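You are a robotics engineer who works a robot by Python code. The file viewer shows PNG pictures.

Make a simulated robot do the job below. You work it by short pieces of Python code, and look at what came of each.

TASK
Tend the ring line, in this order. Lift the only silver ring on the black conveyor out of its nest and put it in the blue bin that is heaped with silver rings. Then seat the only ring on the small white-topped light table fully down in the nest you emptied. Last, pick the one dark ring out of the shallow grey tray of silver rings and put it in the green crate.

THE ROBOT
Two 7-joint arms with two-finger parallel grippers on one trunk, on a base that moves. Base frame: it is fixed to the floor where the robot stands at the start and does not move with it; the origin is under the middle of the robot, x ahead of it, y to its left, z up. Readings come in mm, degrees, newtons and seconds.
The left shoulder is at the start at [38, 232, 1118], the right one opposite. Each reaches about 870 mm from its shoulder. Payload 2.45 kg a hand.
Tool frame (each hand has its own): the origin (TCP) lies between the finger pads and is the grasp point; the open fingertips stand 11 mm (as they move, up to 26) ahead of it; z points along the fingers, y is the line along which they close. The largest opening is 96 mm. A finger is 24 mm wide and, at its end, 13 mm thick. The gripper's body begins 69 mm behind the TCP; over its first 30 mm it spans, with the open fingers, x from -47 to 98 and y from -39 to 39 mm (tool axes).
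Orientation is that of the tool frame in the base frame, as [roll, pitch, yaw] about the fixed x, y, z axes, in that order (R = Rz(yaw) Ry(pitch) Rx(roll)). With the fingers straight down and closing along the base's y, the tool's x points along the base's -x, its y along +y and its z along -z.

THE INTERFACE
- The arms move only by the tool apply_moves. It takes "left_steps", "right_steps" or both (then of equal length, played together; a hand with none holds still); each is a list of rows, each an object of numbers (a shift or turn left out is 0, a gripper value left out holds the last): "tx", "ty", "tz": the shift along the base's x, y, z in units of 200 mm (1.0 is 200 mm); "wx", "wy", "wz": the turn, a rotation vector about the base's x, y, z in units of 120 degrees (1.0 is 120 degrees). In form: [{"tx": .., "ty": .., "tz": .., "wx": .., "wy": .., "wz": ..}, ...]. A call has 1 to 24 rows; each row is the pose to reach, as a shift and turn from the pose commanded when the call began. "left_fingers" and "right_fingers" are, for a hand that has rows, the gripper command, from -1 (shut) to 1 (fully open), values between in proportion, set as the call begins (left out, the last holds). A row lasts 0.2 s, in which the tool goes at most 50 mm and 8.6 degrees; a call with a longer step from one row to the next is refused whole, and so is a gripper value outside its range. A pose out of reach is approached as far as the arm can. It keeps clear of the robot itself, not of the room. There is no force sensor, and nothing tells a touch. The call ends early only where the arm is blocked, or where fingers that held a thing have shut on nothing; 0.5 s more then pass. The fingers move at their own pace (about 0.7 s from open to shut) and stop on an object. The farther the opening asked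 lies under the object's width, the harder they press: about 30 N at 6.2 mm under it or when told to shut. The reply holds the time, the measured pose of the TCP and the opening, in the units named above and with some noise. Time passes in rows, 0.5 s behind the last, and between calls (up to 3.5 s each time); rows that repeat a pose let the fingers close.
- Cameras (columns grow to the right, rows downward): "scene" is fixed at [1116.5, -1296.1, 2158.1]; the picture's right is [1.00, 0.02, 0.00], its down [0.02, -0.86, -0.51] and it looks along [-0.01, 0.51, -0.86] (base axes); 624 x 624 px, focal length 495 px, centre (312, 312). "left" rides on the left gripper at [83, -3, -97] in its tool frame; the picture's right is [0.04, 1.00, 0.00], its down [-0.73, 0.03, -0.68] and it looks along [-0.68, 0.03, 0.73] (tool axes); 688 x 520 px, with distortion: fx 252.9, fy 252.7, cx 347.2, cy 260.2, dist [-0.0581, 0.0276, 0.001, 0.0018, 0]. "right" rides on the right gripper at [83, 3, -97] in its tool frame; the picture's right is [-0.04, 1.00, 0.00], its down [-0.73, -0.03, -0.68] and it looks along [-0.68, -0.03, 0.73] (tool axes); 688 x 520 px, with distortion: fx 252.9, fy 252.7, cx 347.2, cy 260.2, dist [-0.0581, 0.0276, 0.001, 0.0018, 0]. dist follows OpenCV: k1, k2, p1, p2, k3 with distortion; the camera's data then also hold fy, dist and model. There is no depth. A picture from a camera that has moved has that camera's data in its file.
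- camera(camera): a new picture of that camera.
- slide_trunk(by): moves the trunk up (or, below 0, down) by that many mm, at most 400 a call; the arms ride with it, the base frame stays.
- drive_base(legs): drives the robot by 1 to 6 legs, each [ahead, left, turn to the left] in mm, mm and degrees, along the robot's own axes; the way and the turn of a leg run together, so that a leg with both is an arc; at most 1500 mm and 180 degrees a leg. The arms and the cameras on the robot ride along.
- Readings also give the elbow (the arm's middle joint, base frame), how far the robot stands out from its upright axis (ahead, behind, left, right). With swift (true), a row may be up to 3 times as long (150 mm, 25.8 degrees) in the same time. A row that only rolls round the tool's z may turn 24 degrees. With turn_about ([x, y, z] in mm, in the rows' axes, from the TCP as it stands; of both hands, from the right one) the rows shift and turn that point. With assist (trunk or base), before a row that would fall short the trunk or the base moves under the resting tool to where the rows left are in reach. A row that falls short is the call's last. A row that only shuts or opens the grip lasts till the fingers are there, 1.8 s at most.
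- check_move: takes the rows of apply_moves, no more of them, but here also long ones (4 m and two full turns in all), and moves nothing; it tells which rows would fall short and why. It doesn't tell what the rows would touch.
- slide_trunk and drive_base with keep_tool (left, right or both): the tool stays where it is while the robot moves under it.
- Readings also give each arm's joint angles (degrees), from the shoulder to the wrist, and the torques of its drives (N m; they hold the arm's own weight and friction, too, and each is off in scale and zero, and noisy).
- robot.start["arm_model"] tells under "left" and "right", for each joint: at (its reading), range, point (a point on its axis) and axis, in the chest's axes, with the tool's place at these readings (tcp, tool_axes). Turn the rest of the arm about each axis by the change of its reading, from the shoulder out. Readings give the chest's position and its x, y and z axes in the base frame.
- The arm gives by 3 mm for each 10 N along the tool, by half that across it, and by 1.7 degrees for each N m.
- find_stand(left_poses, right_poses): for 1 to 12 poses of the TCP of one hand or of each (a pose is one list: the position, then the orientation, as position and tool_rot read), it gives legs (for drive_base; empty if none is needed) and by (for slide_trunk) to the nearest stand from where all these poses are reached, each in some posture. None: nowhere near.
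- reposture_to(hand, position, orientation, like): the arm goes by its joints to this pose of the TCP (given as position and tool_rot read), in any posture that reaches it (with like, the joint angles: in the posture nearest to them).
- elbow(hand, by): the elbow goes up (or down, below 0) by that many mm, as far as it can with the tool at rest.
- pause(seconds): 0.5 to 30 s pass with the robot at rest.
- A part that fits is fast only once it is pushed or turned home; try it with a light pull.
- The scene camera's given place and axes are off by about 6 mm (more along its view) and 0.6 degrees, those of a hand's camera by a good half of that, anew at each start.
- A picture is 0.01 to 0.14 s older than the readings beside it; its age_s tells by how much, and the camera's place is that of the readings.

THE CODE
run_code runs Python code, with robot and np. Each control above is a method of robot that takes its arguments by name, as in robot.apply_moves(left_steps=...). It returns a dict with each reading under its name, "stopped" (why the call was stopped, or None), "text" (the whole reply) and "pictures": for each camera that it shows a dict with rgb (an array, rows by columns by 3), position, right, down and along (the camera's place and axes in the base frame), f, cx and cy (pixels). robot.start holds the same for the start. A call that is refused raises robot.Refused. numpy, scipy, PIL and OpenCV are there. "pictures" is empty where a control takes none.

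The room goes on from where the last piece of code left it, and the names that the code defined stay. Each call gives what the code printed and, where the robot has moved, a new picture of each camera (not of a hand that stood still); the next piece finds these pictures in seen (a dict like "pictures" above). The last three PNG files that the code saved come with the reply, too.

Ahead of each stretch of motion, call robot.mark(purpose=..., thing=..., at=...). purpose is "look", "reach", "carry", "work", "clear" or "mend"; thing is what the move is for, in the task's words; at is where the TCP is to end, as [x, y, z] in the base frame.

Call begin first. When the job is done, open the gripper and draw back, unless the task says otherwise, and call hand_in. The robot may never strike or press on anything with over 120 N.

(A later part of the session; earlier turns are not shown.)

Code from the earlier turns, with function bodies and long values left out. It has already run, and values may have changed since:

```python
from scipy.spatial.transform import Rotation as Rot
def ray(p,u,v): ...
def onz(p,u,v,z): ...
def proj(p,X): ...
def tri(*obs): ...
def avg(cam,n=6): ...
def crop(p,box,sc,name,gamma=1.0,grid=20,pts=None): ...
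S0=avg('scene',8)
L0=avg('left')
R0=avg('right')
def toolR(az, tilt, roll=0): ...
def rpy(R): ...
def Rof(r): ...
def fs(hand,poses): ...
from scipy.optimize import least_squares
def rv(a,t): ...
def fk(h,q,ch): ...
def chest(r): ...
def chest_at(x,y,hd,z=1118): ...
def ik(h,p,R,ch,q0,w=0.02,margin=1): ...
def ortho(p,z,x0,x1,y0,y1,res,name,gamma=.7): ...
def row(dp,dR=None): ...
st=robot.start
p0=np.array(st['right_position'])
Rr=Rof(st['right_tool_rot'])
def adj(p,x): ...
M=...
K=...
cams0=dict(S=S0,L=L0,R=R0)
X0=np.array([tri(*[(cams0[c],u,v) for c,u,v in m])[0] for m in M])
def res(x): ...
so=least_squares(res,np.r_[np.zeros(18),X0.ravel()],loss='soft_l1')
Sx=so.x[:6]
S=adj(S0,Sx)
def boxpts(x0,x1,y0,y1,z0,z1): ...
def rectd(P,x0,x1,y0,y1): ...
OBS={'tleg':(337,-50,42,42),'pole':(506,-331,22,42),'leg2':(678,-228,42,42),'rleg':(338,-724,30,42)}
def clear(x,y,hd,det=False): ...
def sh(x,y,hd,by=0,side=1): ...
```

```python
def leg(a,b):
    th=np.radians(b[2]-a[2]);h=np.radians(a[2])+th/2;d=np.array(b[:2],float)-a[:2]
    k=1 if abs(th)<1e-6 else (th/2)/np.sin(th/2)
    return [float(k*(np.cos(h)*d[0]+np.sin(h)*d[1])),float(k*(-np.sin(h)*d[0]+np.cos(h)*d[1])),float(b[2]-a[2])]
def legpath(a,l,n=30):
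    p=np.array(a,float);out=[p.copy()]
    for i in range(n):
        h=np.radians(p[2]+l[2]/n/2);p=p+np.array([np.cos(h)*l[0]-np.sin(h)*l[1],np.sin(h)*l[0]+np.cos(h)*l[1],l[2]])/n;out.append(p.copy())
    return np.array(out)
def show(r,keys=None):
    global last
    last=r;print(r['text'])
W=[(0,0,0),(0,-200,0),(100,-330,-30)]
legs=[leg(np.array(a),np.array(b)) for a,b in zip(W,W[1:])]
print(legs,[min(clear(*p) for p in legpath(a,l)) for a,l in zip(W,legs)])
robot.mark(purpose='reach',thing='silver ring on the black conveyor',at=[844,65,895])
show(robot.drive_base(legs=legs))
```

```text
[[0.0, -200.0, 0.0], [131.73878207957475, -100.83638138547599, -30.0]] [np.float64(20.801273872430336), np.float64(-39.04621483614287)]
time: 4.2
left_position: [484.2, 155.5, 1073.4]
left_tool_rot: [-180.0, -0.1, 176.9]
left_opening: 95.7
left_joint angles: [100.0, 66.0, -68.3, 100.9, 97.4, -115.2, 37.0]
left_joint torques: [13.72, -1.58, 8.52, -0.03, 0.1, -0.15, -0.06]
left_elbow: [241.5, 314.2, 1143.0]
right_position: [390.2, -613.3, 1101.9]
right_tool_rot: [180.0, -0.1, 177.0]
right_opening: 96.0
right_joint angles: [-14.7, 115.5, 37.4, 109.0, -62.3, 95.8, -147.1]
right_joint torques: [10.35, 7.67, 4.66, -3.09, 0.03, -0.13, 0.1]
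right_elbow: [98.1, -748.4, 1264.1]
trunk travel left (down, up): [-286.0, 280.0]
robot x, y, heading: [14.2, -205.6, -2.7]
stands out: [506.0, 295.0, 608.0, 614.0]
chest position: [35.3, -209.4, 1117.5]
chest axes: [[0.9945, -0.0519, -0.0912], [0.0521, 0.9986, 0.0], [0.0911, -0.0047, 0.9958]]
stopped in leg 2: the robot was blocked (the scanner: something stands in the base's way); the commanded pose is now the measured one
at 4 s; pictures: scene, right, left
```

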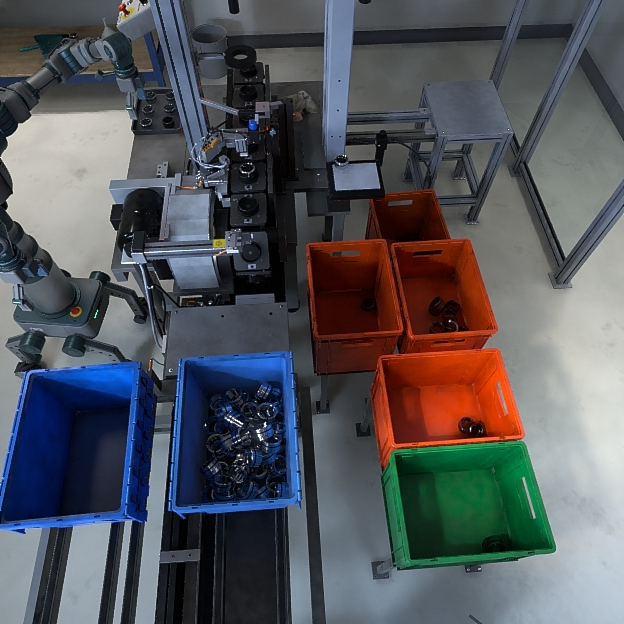

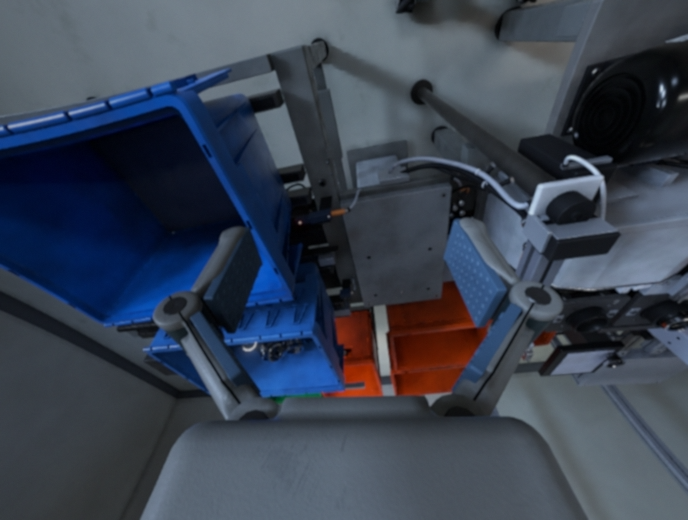

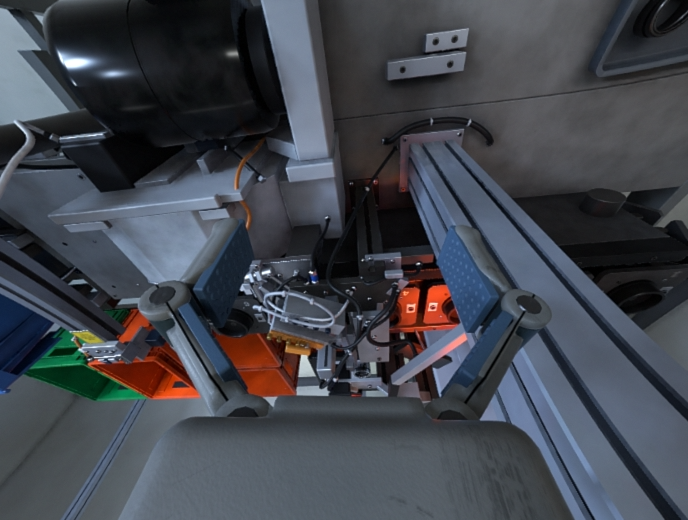

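```python
r=robot.camera(camera='left');print([k for k in r])
L1=avg('left');R1=avg('right');S1=adj(avg('scene'),Sx)
crop(R1,(460,240,688,420),6,'a.png',0.7,10)
crop(L1,(200,230,460,410),5,'b.png',0.7,10)
crop(R1,(0,0,688,520),2,'c.png',0.6,20)
print(L1['position'],R1['position'])
```

```text
['stopped', 'text', 'taken', 'pictures']
[ 400.7  158.1 1170.9] [ 308.2 -606.3 1198.7]
at 4 s; pictures: a.png, b.png, c.png
```

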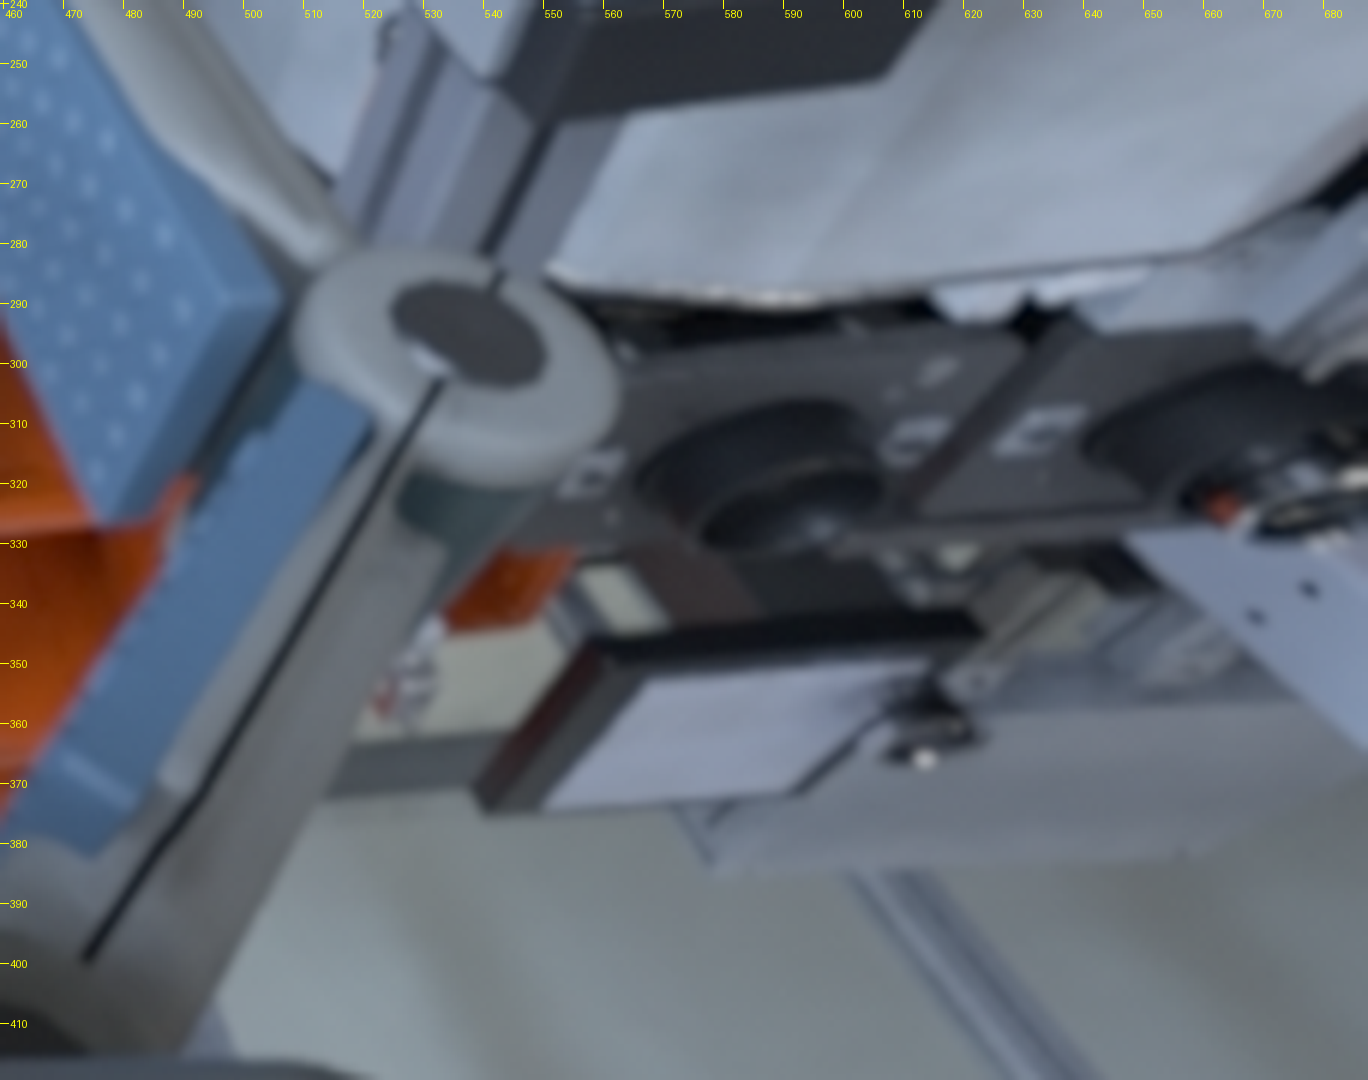

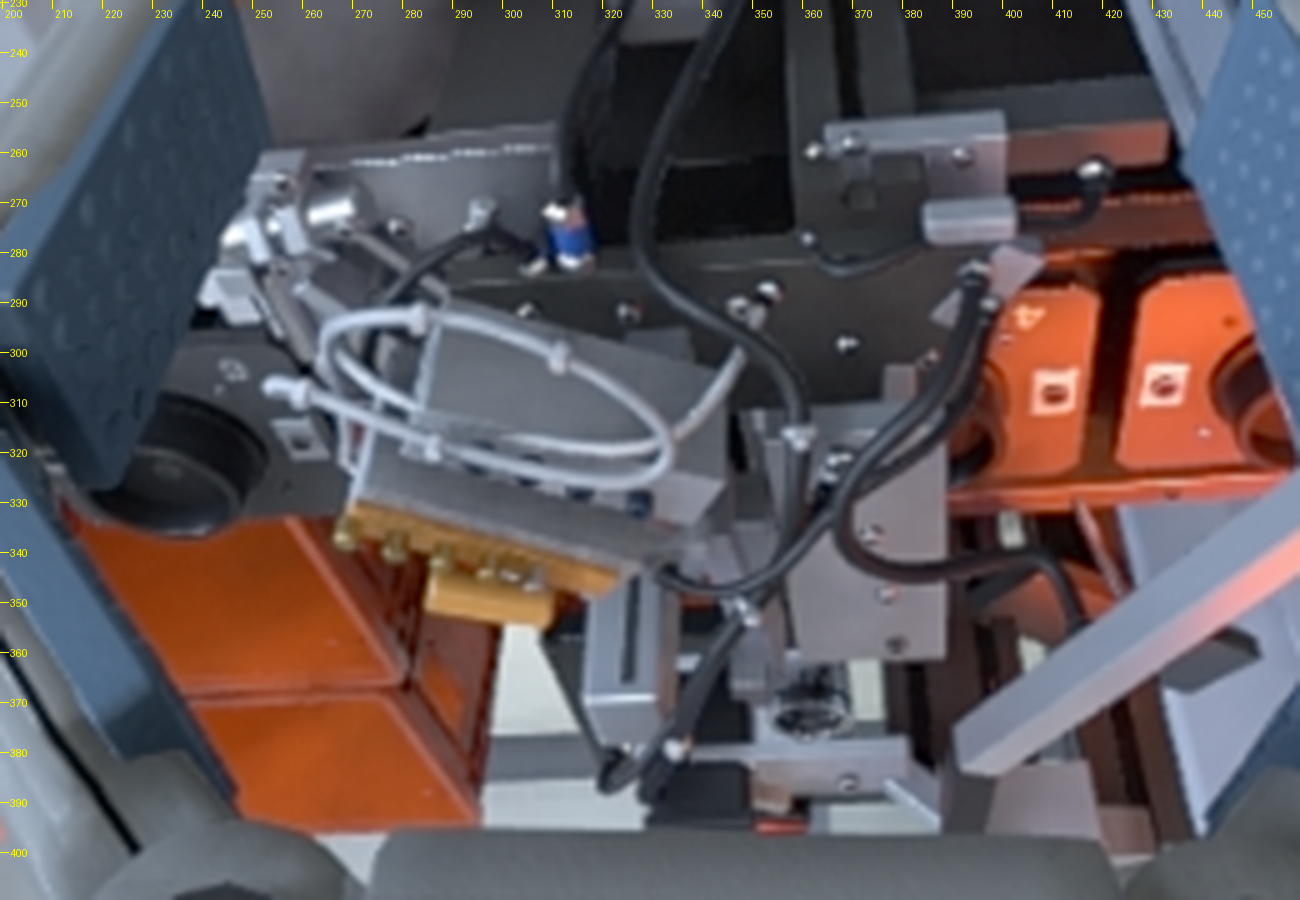

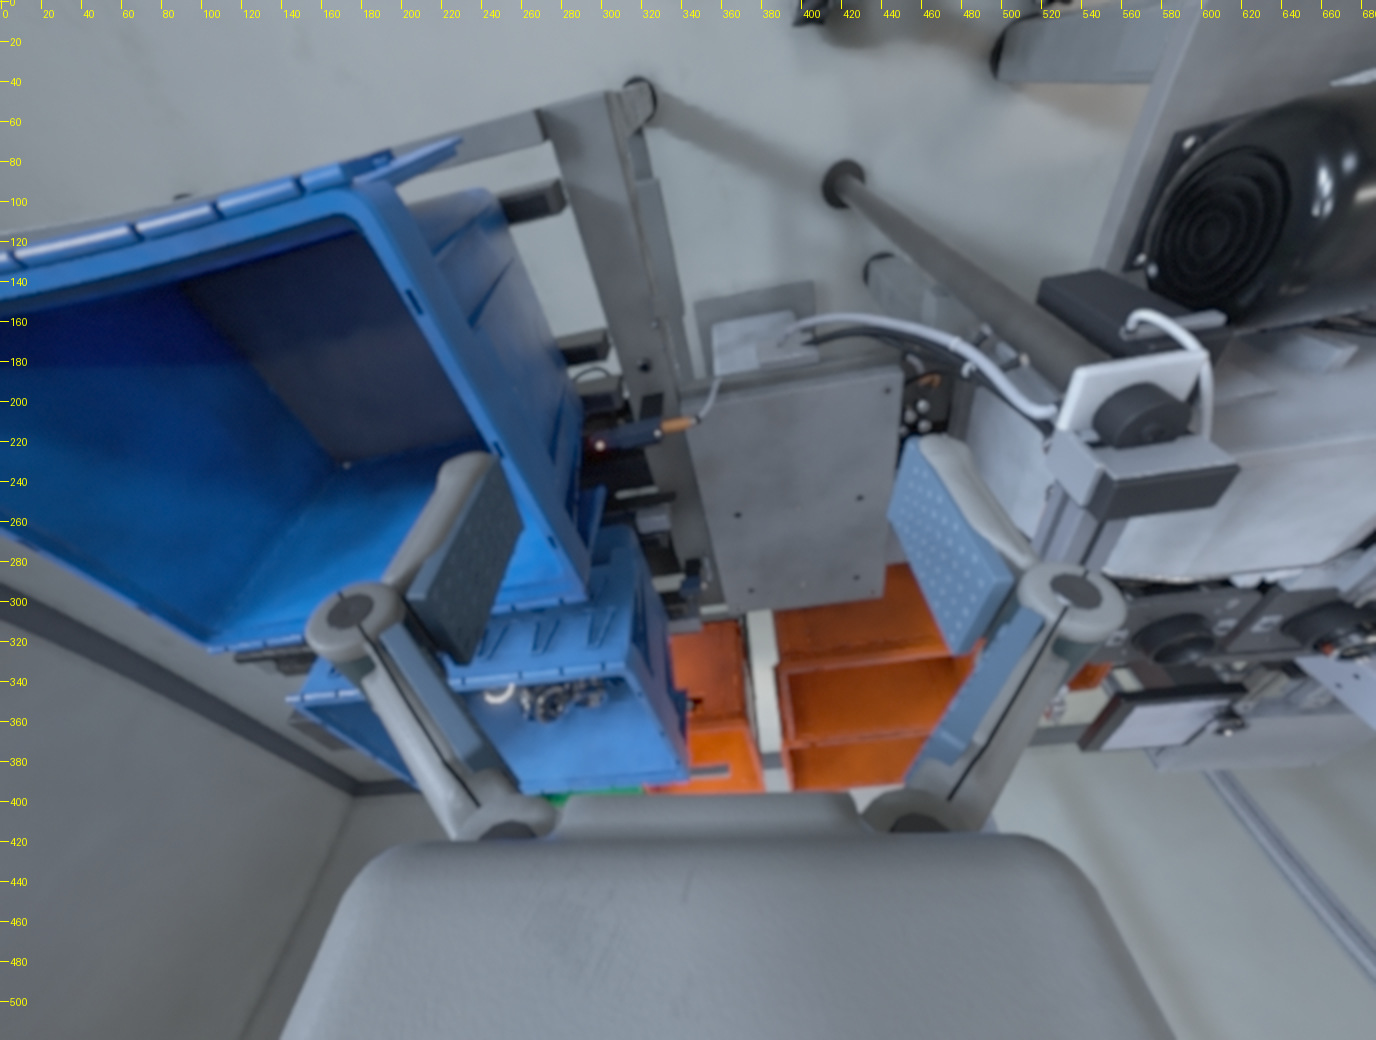

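```python
T={'lt c1':((S,334.7,190),(R1,566,352.5)),
'lt c2':((S,380,188),(R1,549.5,374.5)),
'lt ring':((S,341,158.8),(R1,614,363.5),(L1,361.5,373)),
'ring':((S,246.7,167.3),(R1,678,326)),
'nest6 top':((S,247,203),(R1,591,323.5)),
'nest6 floor':((S,247.3,205.3),(L1,233,322)),
'tag6a':((S,247.5,219.7),(R1,558,318.5),(R0,452,326)),
'tag6b':((S,247.5,195),(R1,612,313),(L1,259,317)),
'tag5a':((S,247.5,186.5),(R1,633,311)),
'pole':((R0,362,95),(R1,421,91)),
'rleg':((R0,256,48),(R1,317,49)),
'cyl top corner':((L1,316.5,368.5),(L0,173,372),(S,235.5,143)),
'cyl top corner b':((L1,316.5,368.5),(L0,173,372)),
'orange':((L1,297,350),(L0,137,354)),
'cable tie':((L1,259,308),(L0,96,314)),
'cable tie2':((L1,286,319),(L0,119,325)),
'heap1':((S,266,411),(R1,273,353)),
'heap2':((S,263,391),(R1,293,345)),
'heap3':((S,265,434),(R1,249,345)),
'bin2 far-left':((S,179,358.5),(R1,311,334)),
'bin2 far-right':((S,291,351),(R1,343,389)),
'bin2 near-left':((S,169,509),(R1,143,349)),
'bin1 far-left':((S,25.5,371.5),(R1,194,77)),
'bin1 floor':((S,77,411.5),(R1,180,115)),
'posthole':((S,331.3,135.7),(R1,677.5,337.5)),
'plate corner':((R0,364,192.5),(R1,537,184),(S,121,262.5)),
'plate corner2':((R0,419,185),(R1,600,176)),
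'block':((R0,374,248),(R1,554,239)),
'block2':((R0,429,243),(R1,619,232)),
'table corner':((R0,453,26),(R1,589,21)),
}
for k,v in T.items(): print(k,*tri(*v))
for n,(u,v) in dict(corner=(178,396),wall1=(0,292),wall2=(110,345),wallx=(530,361),foot=(91,100),tleg=(497,28),tleg2=(503,40),tleg3=(507,11),polea=(410,91),poleb=(431,88),pl=(346,149),pl2=(406,139)).items(): print(n,onz(R1,u,v,0).round())
for z in(500,550,600):print(z,[onz(R1,u,v,z).round().tolist() for u,v in((117,328),(143,358),(163,374))])
crop(R1,(80,290,360,420),5,'a.png',0.5,10)
crop(R1,(380,0,620,160),5,'b.png',0.6,10)
```

```text
lt c1 [1165.3   54.3  796.7] [0.5, 0.5]
lt c2 [1335.3   71.2  798.6] [3.5, 3.5]
lt ring [1187.9  191.2  829.9] [4.4, 2.2, 4.3]
ring [844.1  61.3 894.1] [0.7, 0.7]
nest6 top [856.7 -88.9 873.3] [2.7, 2.7]
nest6 floor [858.5 -94.5 865. ] [0.8, 0.8]
tag6a [ 862.2 -146.7  853.6] [3.3, 1.3, 2.3]
tag6b [849.8 -35.2 856.1] [3.0, 4.1, 2.7]
tag5a [846.4  11.5 851.4] [2.4, 2.4]
pole [ 503.7 -332.2   18.2] [0.8, 0.8]
rleg [ 337.6 -724.8   -2.4] [0.1, 0.1]
cyl top corner [814.7  95.3 982.7] [7.0, 3.3, 8.3]
cyl top corner b [801.5 103.5 991.7] [0.2, 0.2]
orange [729.8  83.5 996.8] [0.7, 0.7]
cable tie [674.4  35.9 965.7] [0.5, 0.5]
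cable tie2 [680.1  74.  979.2] [0.6, 0.6]
heap1 [ 969.2 -859.5  862.7] [22.0, 22.0]
heap2 [ 955.3 -798.8  849.2] [23.6, 23.6]
heap3 [ 962.7 -924.3  843.2] [31.5, 31.5]
bin2 far-left [ 739.1 -719.8  934.3] [2.2, 2.2]
bin2 far-right [1042.6 -687.4  929.1] [0.9, 0.9]
bin2 near-left [  778.5 -1107.1   932.7] [0.0, 0.0]
bin1 far-left [ 320.3 -758.6  909.1] [4.6, 4.6]
bin1 floor [ 396.6 -842.5  783.8] [31.1, 31.1]
posthole [1150.4  402.4  760.5] [2.4, 2.4]
plate corner [ 481.5 -365.9  883.1] [0.5, 0.5, 0.5]
plate corner2 [ 472.1 -293.5  888.8] [1.4, 1.4]
block [ 531.8 -355.1  941.6] [0.7, 0.7]
block2 [ 521.5 -285.6  947.6] [0.3, 0.3]
table corner [ 322.8 -204.7  621. ] [11.0, 11.0]
corner [ 3704. -3240.     0.]
wall1 [ 1491. -3309.     0.]
wall2 [ 2325. -3141.     0.]
wallx [3024. 1077.    0.]
foot [  410. -1688.     0.]
tleg [341. -81.   0.]
tleg2 [375. -49.   0.]
tleg3 [302. -61.   0.]
polea [ 504. -372.    0.]
poleb [ 500. -289.    0.]
pl [ 711. -651.    0.]
pl2 [ 691. -378.    0.]
500 [[1320.0, -1913.0, 500.0], [1651.0, -1997.0, 500.0], [1883.0, -2012.0, 500.0]]
550 [[1248.0, -1820.0, 550.0], [1555.0, -1897.0, 550.0], [1770.0, -1911.0, 550.0]]
600 [[1175.0, -1726.0, 600.0], [1459.0, -1798.0, 600.0], [1657.0, -1810.0, 600.0]]
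at 4 s; pictures: a.png, b.png
```

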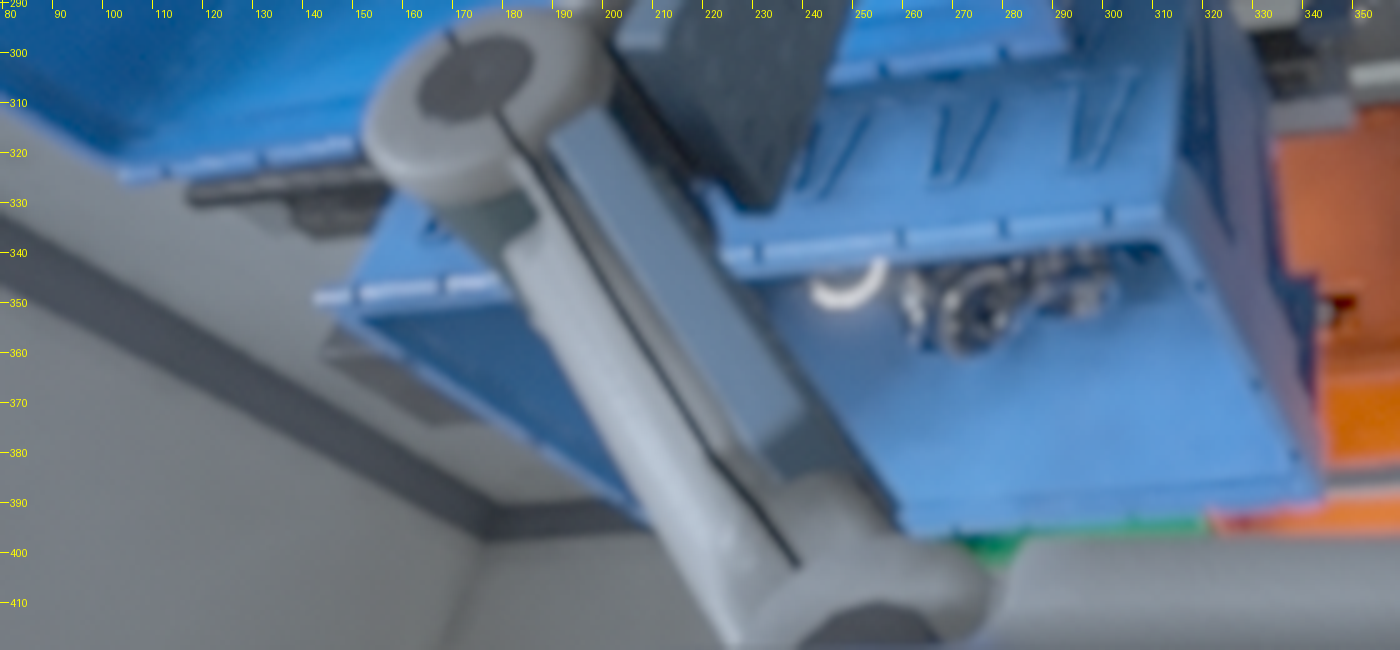

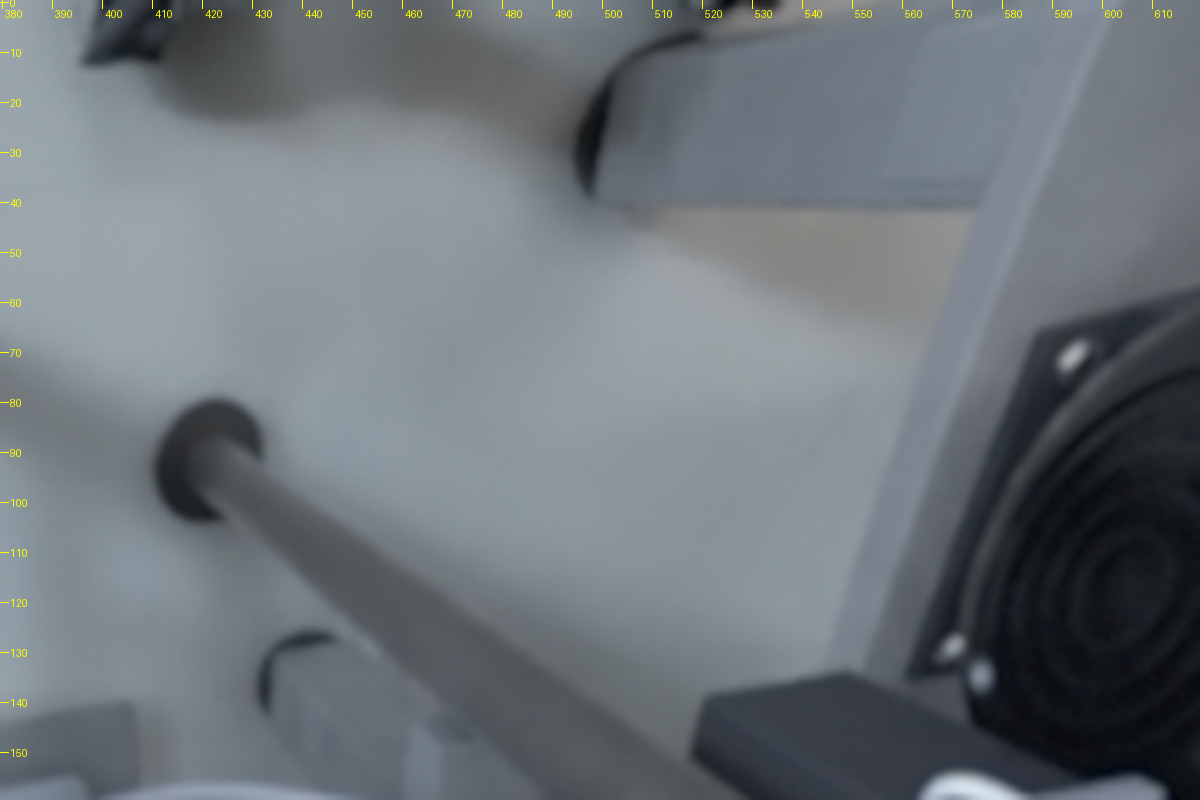

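```python
print(clear(14.2,-205.6,-2.7,True))
cr={'or1':((306,243),(386,239),(403,333),(312,339)),'or2':((390,243),(469,238),(498,331),(407,338)),'or3':((377,356),(499,348),(525,437),(389,448)),'green':((391,450),(524,440),(556,551),(406,566))}
for k,v in cr.items(): print(k,[onz(S,u,w,728).round()[:2].tolist() for u,w in v])
for z in(220,300,400,500,600,728): print(z,[onz(S,u,w,z).round()[:2].tolist() for u,w in((367,194),(433,189),(450,238),(365,238),(420,235))])
for z in(450,480,500,520): print('green floor',z,[onz(S,u,w,z).round()[:2].tolist() for u,w in((492,469),(381,477),(393,565),(472,384))])
print('stand',[onz(S,u,w,0).round()[:2].tolist() for u,w in((472,220),(407,178),(458,175),(560,283),(513,170),(381,570),(472,568),(322,407),(362,430))])
for z in(700,750,800): print('blackpost',z,onz(S,382,133,z).round(),onz(S,438,133,z).round(),onz(S,512,131,z).round())
print(tri((S,433,189),(R1,548,344)))
print(proj(L1,[onz(S,433,189,z) for z in(300,400,500)]),proj(L1,[onz(S,367,194,z) for z in(300,400,500)]))
print(proj(R0,[onz(S,450,238,z) for z in(300,400,500)]))
for z in (1200,1300,1400): print('cam',onz(S,364,1,z).round(),onz(S,234,10,z).round())
crop(S,(340,150,480,260),9,'a.png',0.5,10)
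for h in('left','right'):
    for az,t in((180,45),(150,55),(180,60)):
        print(h,az,t,fs(h,[([1188,191,835],toolR(az,t,180)),([844,62,900],toolR(az,t,180))]))
```

```text
{'tleg': -2, 'pole': 188, 'leg2': 375, 'rleg': 253, 'table': 213, 'rail': 493}
or1 [[1063.0, -147.0], [1358.0, -120.0], [1394.0, -514.0], [1096.0, -544.0]]
or2 [[1372.0, -139.0], [1665.0, -107.0], [1707.0, -498.0], [1406.0, -532.0]]
or3 [[1306.0, -600.0], [1700.0, -560.0], [1728.0, -850.0], [1329.0, -893.0]]
green [[1334.0, -899.0], [1723.0, -859.0], [1751.0, -1151.0], [1357.0, -1197.0]]
220 [[1357.0, 600.0], [1712.0, 646.0], [1764.0, 312.0], [1338.0, 300.0], [1615.0, 327.0]]
300 [[1347.0, 522.0], [1687.0, 566.0], [1737.0, 245.0], [1329.0, 234.0], [1595.0, 260.0]]
400 [[1335.0, 424.0], [1656.0, 466.0], [1704.0, 163.0], [1318.0, 152.0], [1569.0, 176.0]]
500 [[1323.0, 326.0], [1626.0, 366.0], [1671.0, 80.0], [1307.0, 70.0], [1543.0, 93.0]]
600 [[1310.0, 229.0], [1595.0, 265.0], [1637.0, -3.0], [1295.0, -12.0], [1518.0, 9.0]]
728 [[1295.0, 103.0], [1556.0, 137.0], [1595.0, -109.0], [1281.0, -118.0], [1485.0, -98.0]]
green floor 450 [[1714.0, -877.0], [1338.0, -913.0], [1363.0, -1176.0], [1689.0, -570.0]]
green floor 480 [[1703.0, -884.0], [1334.0, -920.0], [1359.0, -1178.0], [1679.0, -582.0]]
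green floor 500 [[1696.0, -889.0], [1331.0, -924.0], [1356.0, -1179.0], [1672.0, -591.0]]
green floor 520 [[1689.0, -894.0], [1329.0, -929.0], [1353.0, -1181.0], [1665.0, -599.0]]
stand [[1978.0, 629.0], [1631.0, 953.0], [1942.0, 987.0], [2381.0, 206.0], [2284.0, 1039.0], [1380.0, -1163.0], [1733.0, -1147.0], [1141.0, -510.0], [1320.0, -612.0]]
blackpost 700 [1374.  495.  700.] [1619.  502.  700.] [1945.  524.  700.]
blackpost 750 [1366.  434.  750.] [1602.  440.  750.] [1917.  461.  750.]
blackpost 800 [1357.  373.  800.] [1585.  379.  800.] [1888.  399.  800.]
(array([1615.8,  338.1,  532.9]), [3.9, 3.9])
[[417.83247612 319.17591726]
 [404.64919156 331.25684603]
 [389.57811069 344.99820567]] [[421.13452594 280.72776757]
 [405.61384349 294.65684075]
 [387.76910049 310.60440313]]
[[453.6658593  325.26765083]
 [446.31887529 336.81806432]
 [437.97617007 349.86629315]]
cam [1253.  588. 1200.] [ 791.  517. 1200.]
cam [1239.  392. 1300.] [ 825.  328. 1300.]
cam [1225.  195. 1400.] [ 859.  139. 1400.]
left 180 45 legs: None
by: None
left 150 55 legs: None
by: None
left 180 60 legs: None
by: None
right 180 45 legs: None
by: None
right 150 55 legs: None
by: None
right 180 60 legs: None
by: None
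at 4 s; pictures: scene, a.png
```

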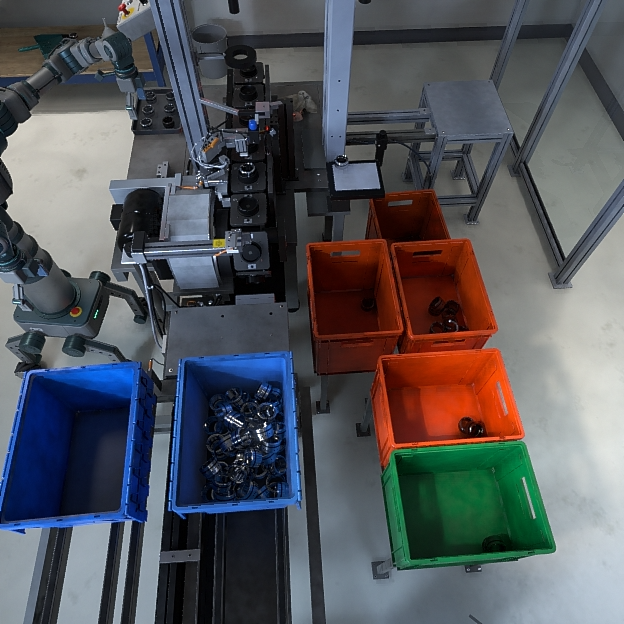

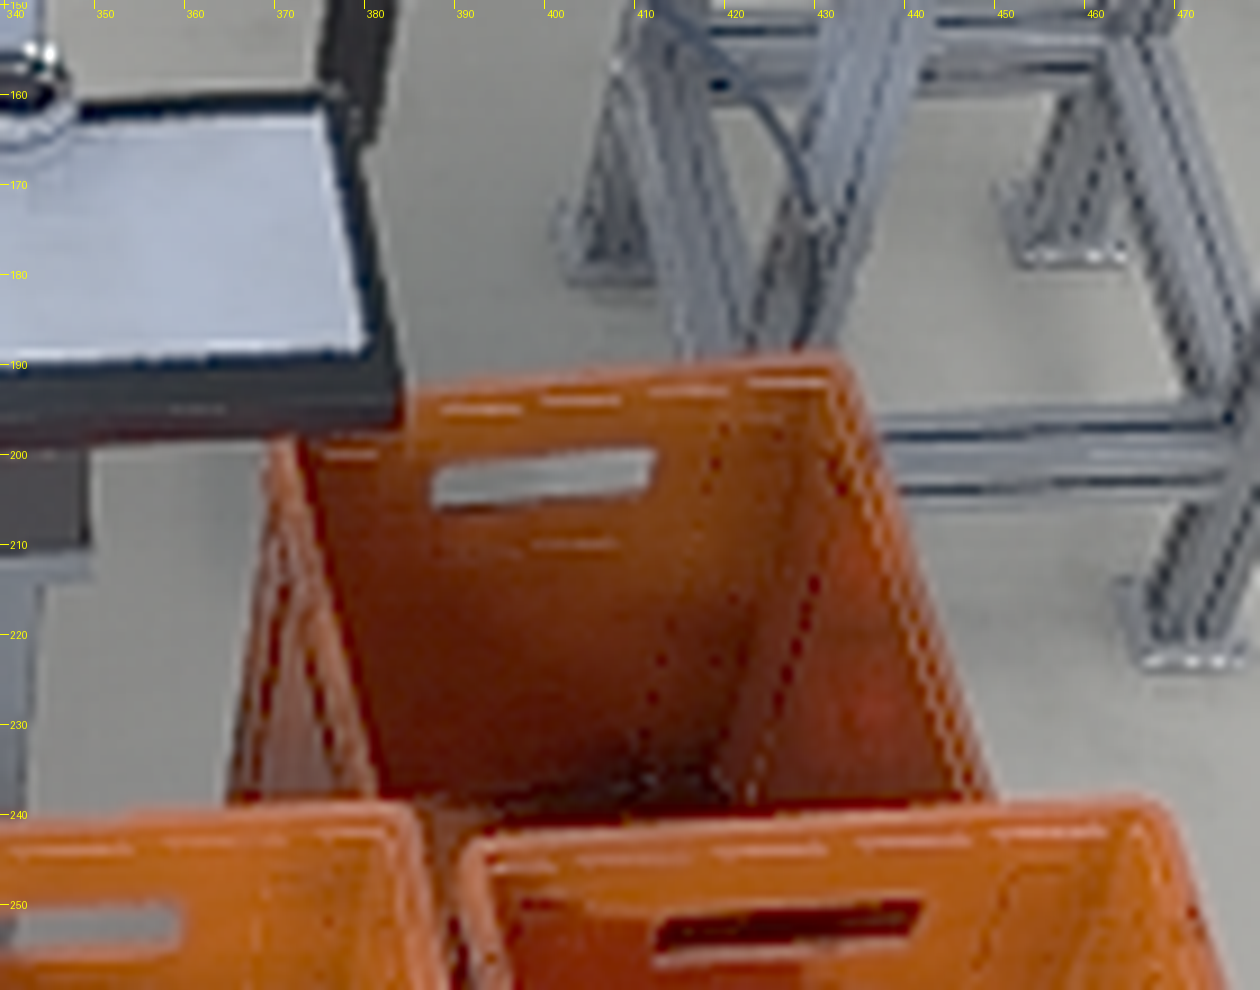

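```python
def plan(W):
    legs=[leg(np.array(a,float),np.array(b,float)) for a,b in zip(W,W[1:])]
    cl=[[round(clear(*p)) for p in legpath(a,l,10)] for a,l in zip(W,legs)]
    return legs,cl
W=[(14,-206,-2.9),(10,-310,-10),(160,-530,-42)]
legs,cl=plan(W);print(legs,cl)
ch=chest_at(160,-530,-42);q=np.array(last['left_joint angles']);p,Rr,_=fk('left',q,ch)
from scipy.spatial.transform import Slerp
def simpath(h,q,ch,poses,n=12):
    p,Rr,_=fk(h,q,ch)
    for P,R in poses:
        sl=Slerp([0,1],Rot.from_matrix([Rr,R]));e=0
        for s_ in np.linspace(0,1,n+1)[1:]:
            q,e_=ik(h,p+(np.array(P)-p)*s_,sl(s_).as_matrix(),ch,q);e=max(e,e_)
        p,Rr=np.array(P,float),R;J=fk(h,q,ch)[2]
        print(P,q.round(),round(e,1),'elbow',J[3].round(),'wrist',J[5].round(),round(np.linalg.norm(J[5]-J[1])))
    return q
simpath('left',q,ch,[([863,-10,1005],toolR(105,35,180)),([844,62,900],toolR(105,35,180)),([863,-60,1050],toolR(105,35,180)),([870,-830,1020],toolR(20,10,180)),([870,-830,850],toolR(20,10,180))])
ok=all(b>=a for a,b in zip(cl[0][:4],cl[0][1:5])) and min(cl[1])>35
print(ok)
if ok:
    robot.mark(purpose='reach',thing='silver ring on the black conveyor',at=[844,62,895])
    show(robot.drive_base(legs=legs))
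```

```text
[[7.71320912138771, -103.85748981358049, -7.1], [234.29402984422663, -133.7100860654502, -32.0]] [[-2, -5, -8, -12, -13, -7, 2, 14, 27, 40, 54], [54, 82, 84, 62, 47, 21, 22, 23, 21, 24, 45]]
[863, -10, 1005] [  87.   94.  -71.   57.   50. -108.  -79.] 52.2 elbow [ 579. -131. 1127.] wrist [ 894. -124. 1174.] 610
[844, 62, 900] [ 79.  97. -90.  49.  67. -86. -78.] 0.0 elbow [ 568. -121. 1120.] wrist [ 875.  -52. 1069.] 627
[863, -60, 1050] [  29.   97.  -16.   62.   58. -114.  -73.] 0.1 elbow [ 583. -138. 1161.] wrist [ 894. -174. 1219.] 596
[870, -830, 1020] [-65. 146.  71.  67.  97. -81. -88.] 89.1 elbow [ 670. -450. 1211.] wrist [ 794. -743. 1219.] 584
[870, -830, 850] [-65. 146.  48.  76. 103. -56. -83.] 114.0 elbow [ 673. -447. 1200.] wrist [ 788. -720. 1085.] 558
False
at 4 s; pictures: none, as the robot has not moved
```

```python
W=[(14,-206,-2.9),(-12,-290,-8),(135,-305,-22)]
legs,cl=plan(W);print(legs,cl)
ch=chest_at(135,-305,-22);q=np.array(last['left_joint angles'])
simpath('left',q,ch,[([866,0,1000],toolR(110,33,180)),([844,62,900],toolR(110,33,180)),([863,-30,1020],toolR(90,25,180))])
ok=all(b>=a for a,b in zip(cl[0][:4],cl[0][1:5])) and min(cl[1])>35
print(ok)
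if ok:
    robot.mark(purpose='reach',thing='silver ring on the black conveyor',at=[844,62,895])
    show(robot.drive_base(legs=legs))
```

```text
[[-17.910304298465764, -86.11810576084366, -5.1], [146.2369055884602, 23.616218683306403, -14.0]] [[-2, -2, -2, -2, -2, 0, 4, 10, 18, 27, 37], [37, 34, 37, 41, 44, 47, 49, 51, 57, 67, 49]]
[866, 0, 1000] [ 107.   37. -112.   34.   80. -109.  -57.] 0.0 elbow [ 593.  -39. 1166.] wrist [ 904. -106. 1173.] 648
[844, 62, 900] [ 100.   49. -113.   48.   80.  -99.  -51.] 0.0 elbow [ 577.   26. 1128.] wrist [ 882.  -44. 1073.] 629
[863, -30, 1020] [ 113.   46. -109.   56.   81. -104.  -63.] 0.0 elbow [ 574.   15. 1188.] wrist [ 863. -117. 1207.] 611
False
at 4 s; pictures: none, as the robot has not moved
```

```python
W=[(14,-206,-2.9),(-22,-295,-7),(140,-305,-21)]
legs,cl=plan(W);print(legs,cl)
ok=all(b>=a for a,b in zip(cl[0][:4],cl[0][1:5])) and min(cl[1])>30
if ok:
    robot.mark(purpose='reach',thing='silver ring on the black conveyor',at=[844,62,895])
    show(robot.drive_base(legs=legs))
```

```text
[[-28.192261688813065, -91.79395650061487, -4.1], [160.00487520843512, 29.56187630266459, -14.0]] [[-2, -1, 1, 2, 3, 6, 11, 18, 26, 35, 45], [45, 38, 37, 40, 43, 46, 48, 49, 54, 63, 51]]
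time: 6.7
left_position: [698.8, -108.5, 1071.6]
left_tool_rot: [-179.9, -0.1, 158.9]
left_opening: 95.7
left_joint angles: [100.0, 66.0, -68.3, 100.9, 97.5, -115.2, 37.0]
left_joint torques: [14.23, -1.33, 7.94, 0.02, 0.06, -0.22, -0.07]
left_elbow: [517.5, 121.1, 1144.4]
right_position: [370.5, -811.1, 1100.3]
right_tool_rot: [-180.0, -0.2, 158.8]
right_opening: 96.0
right_joint angles: [-14.7, 115.5, 37.4, 108.9, -62.3, 95.8, -147.1]
right_joint torques: [10.39, 7.81, 4.82, -3.2, 0.15, -0.07, 0.09]
right_elbow: [55.8, -846.1, 1261.9]
trunk travel left (down, up): [-286.0, 280.0]
robot x, y, heading: [137.9, -305.0, -21.2]
stands out: [507.0, 312.0, 608.0, 614.0]
chest position: [159.2, -315.3, 1118.1]
chest axes: [[0.9291, -0.358, -0.0923], [0.3596, 0.9331, 0.0], [0.0861, -0.0332, 0.9957]]
at 7 s; pictures: scene, right, left
```

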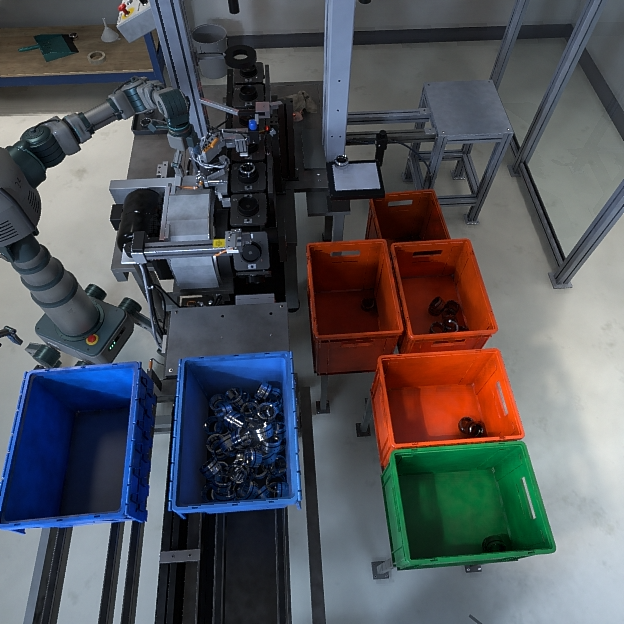

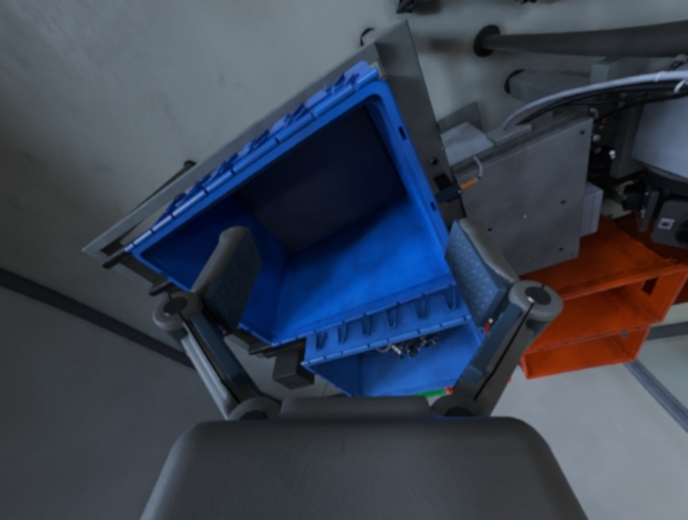

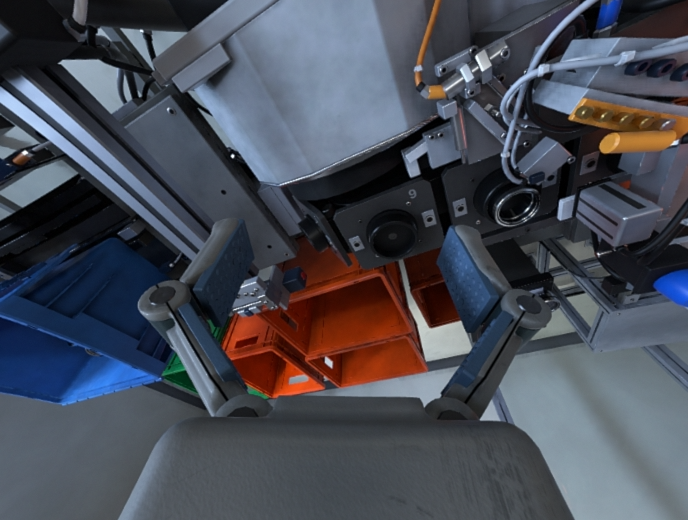

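```python
L2=avg('left');R2=avg('right');S2=adj(avg('scene'),Sx)
crop(L2,(350,80,688,330),4,'a.png',0.6,10)
crop(R2,(40,120,480,420),3,'b.png',0.5,20)
crop(S2,(0,0,260,380),3.5,'c.png',0.7,20)
print(L2['position'])
```

```text
[ 621.2  -81.3 1169.6]
at 7 s; pictures: a.png, b.png, c.png
```

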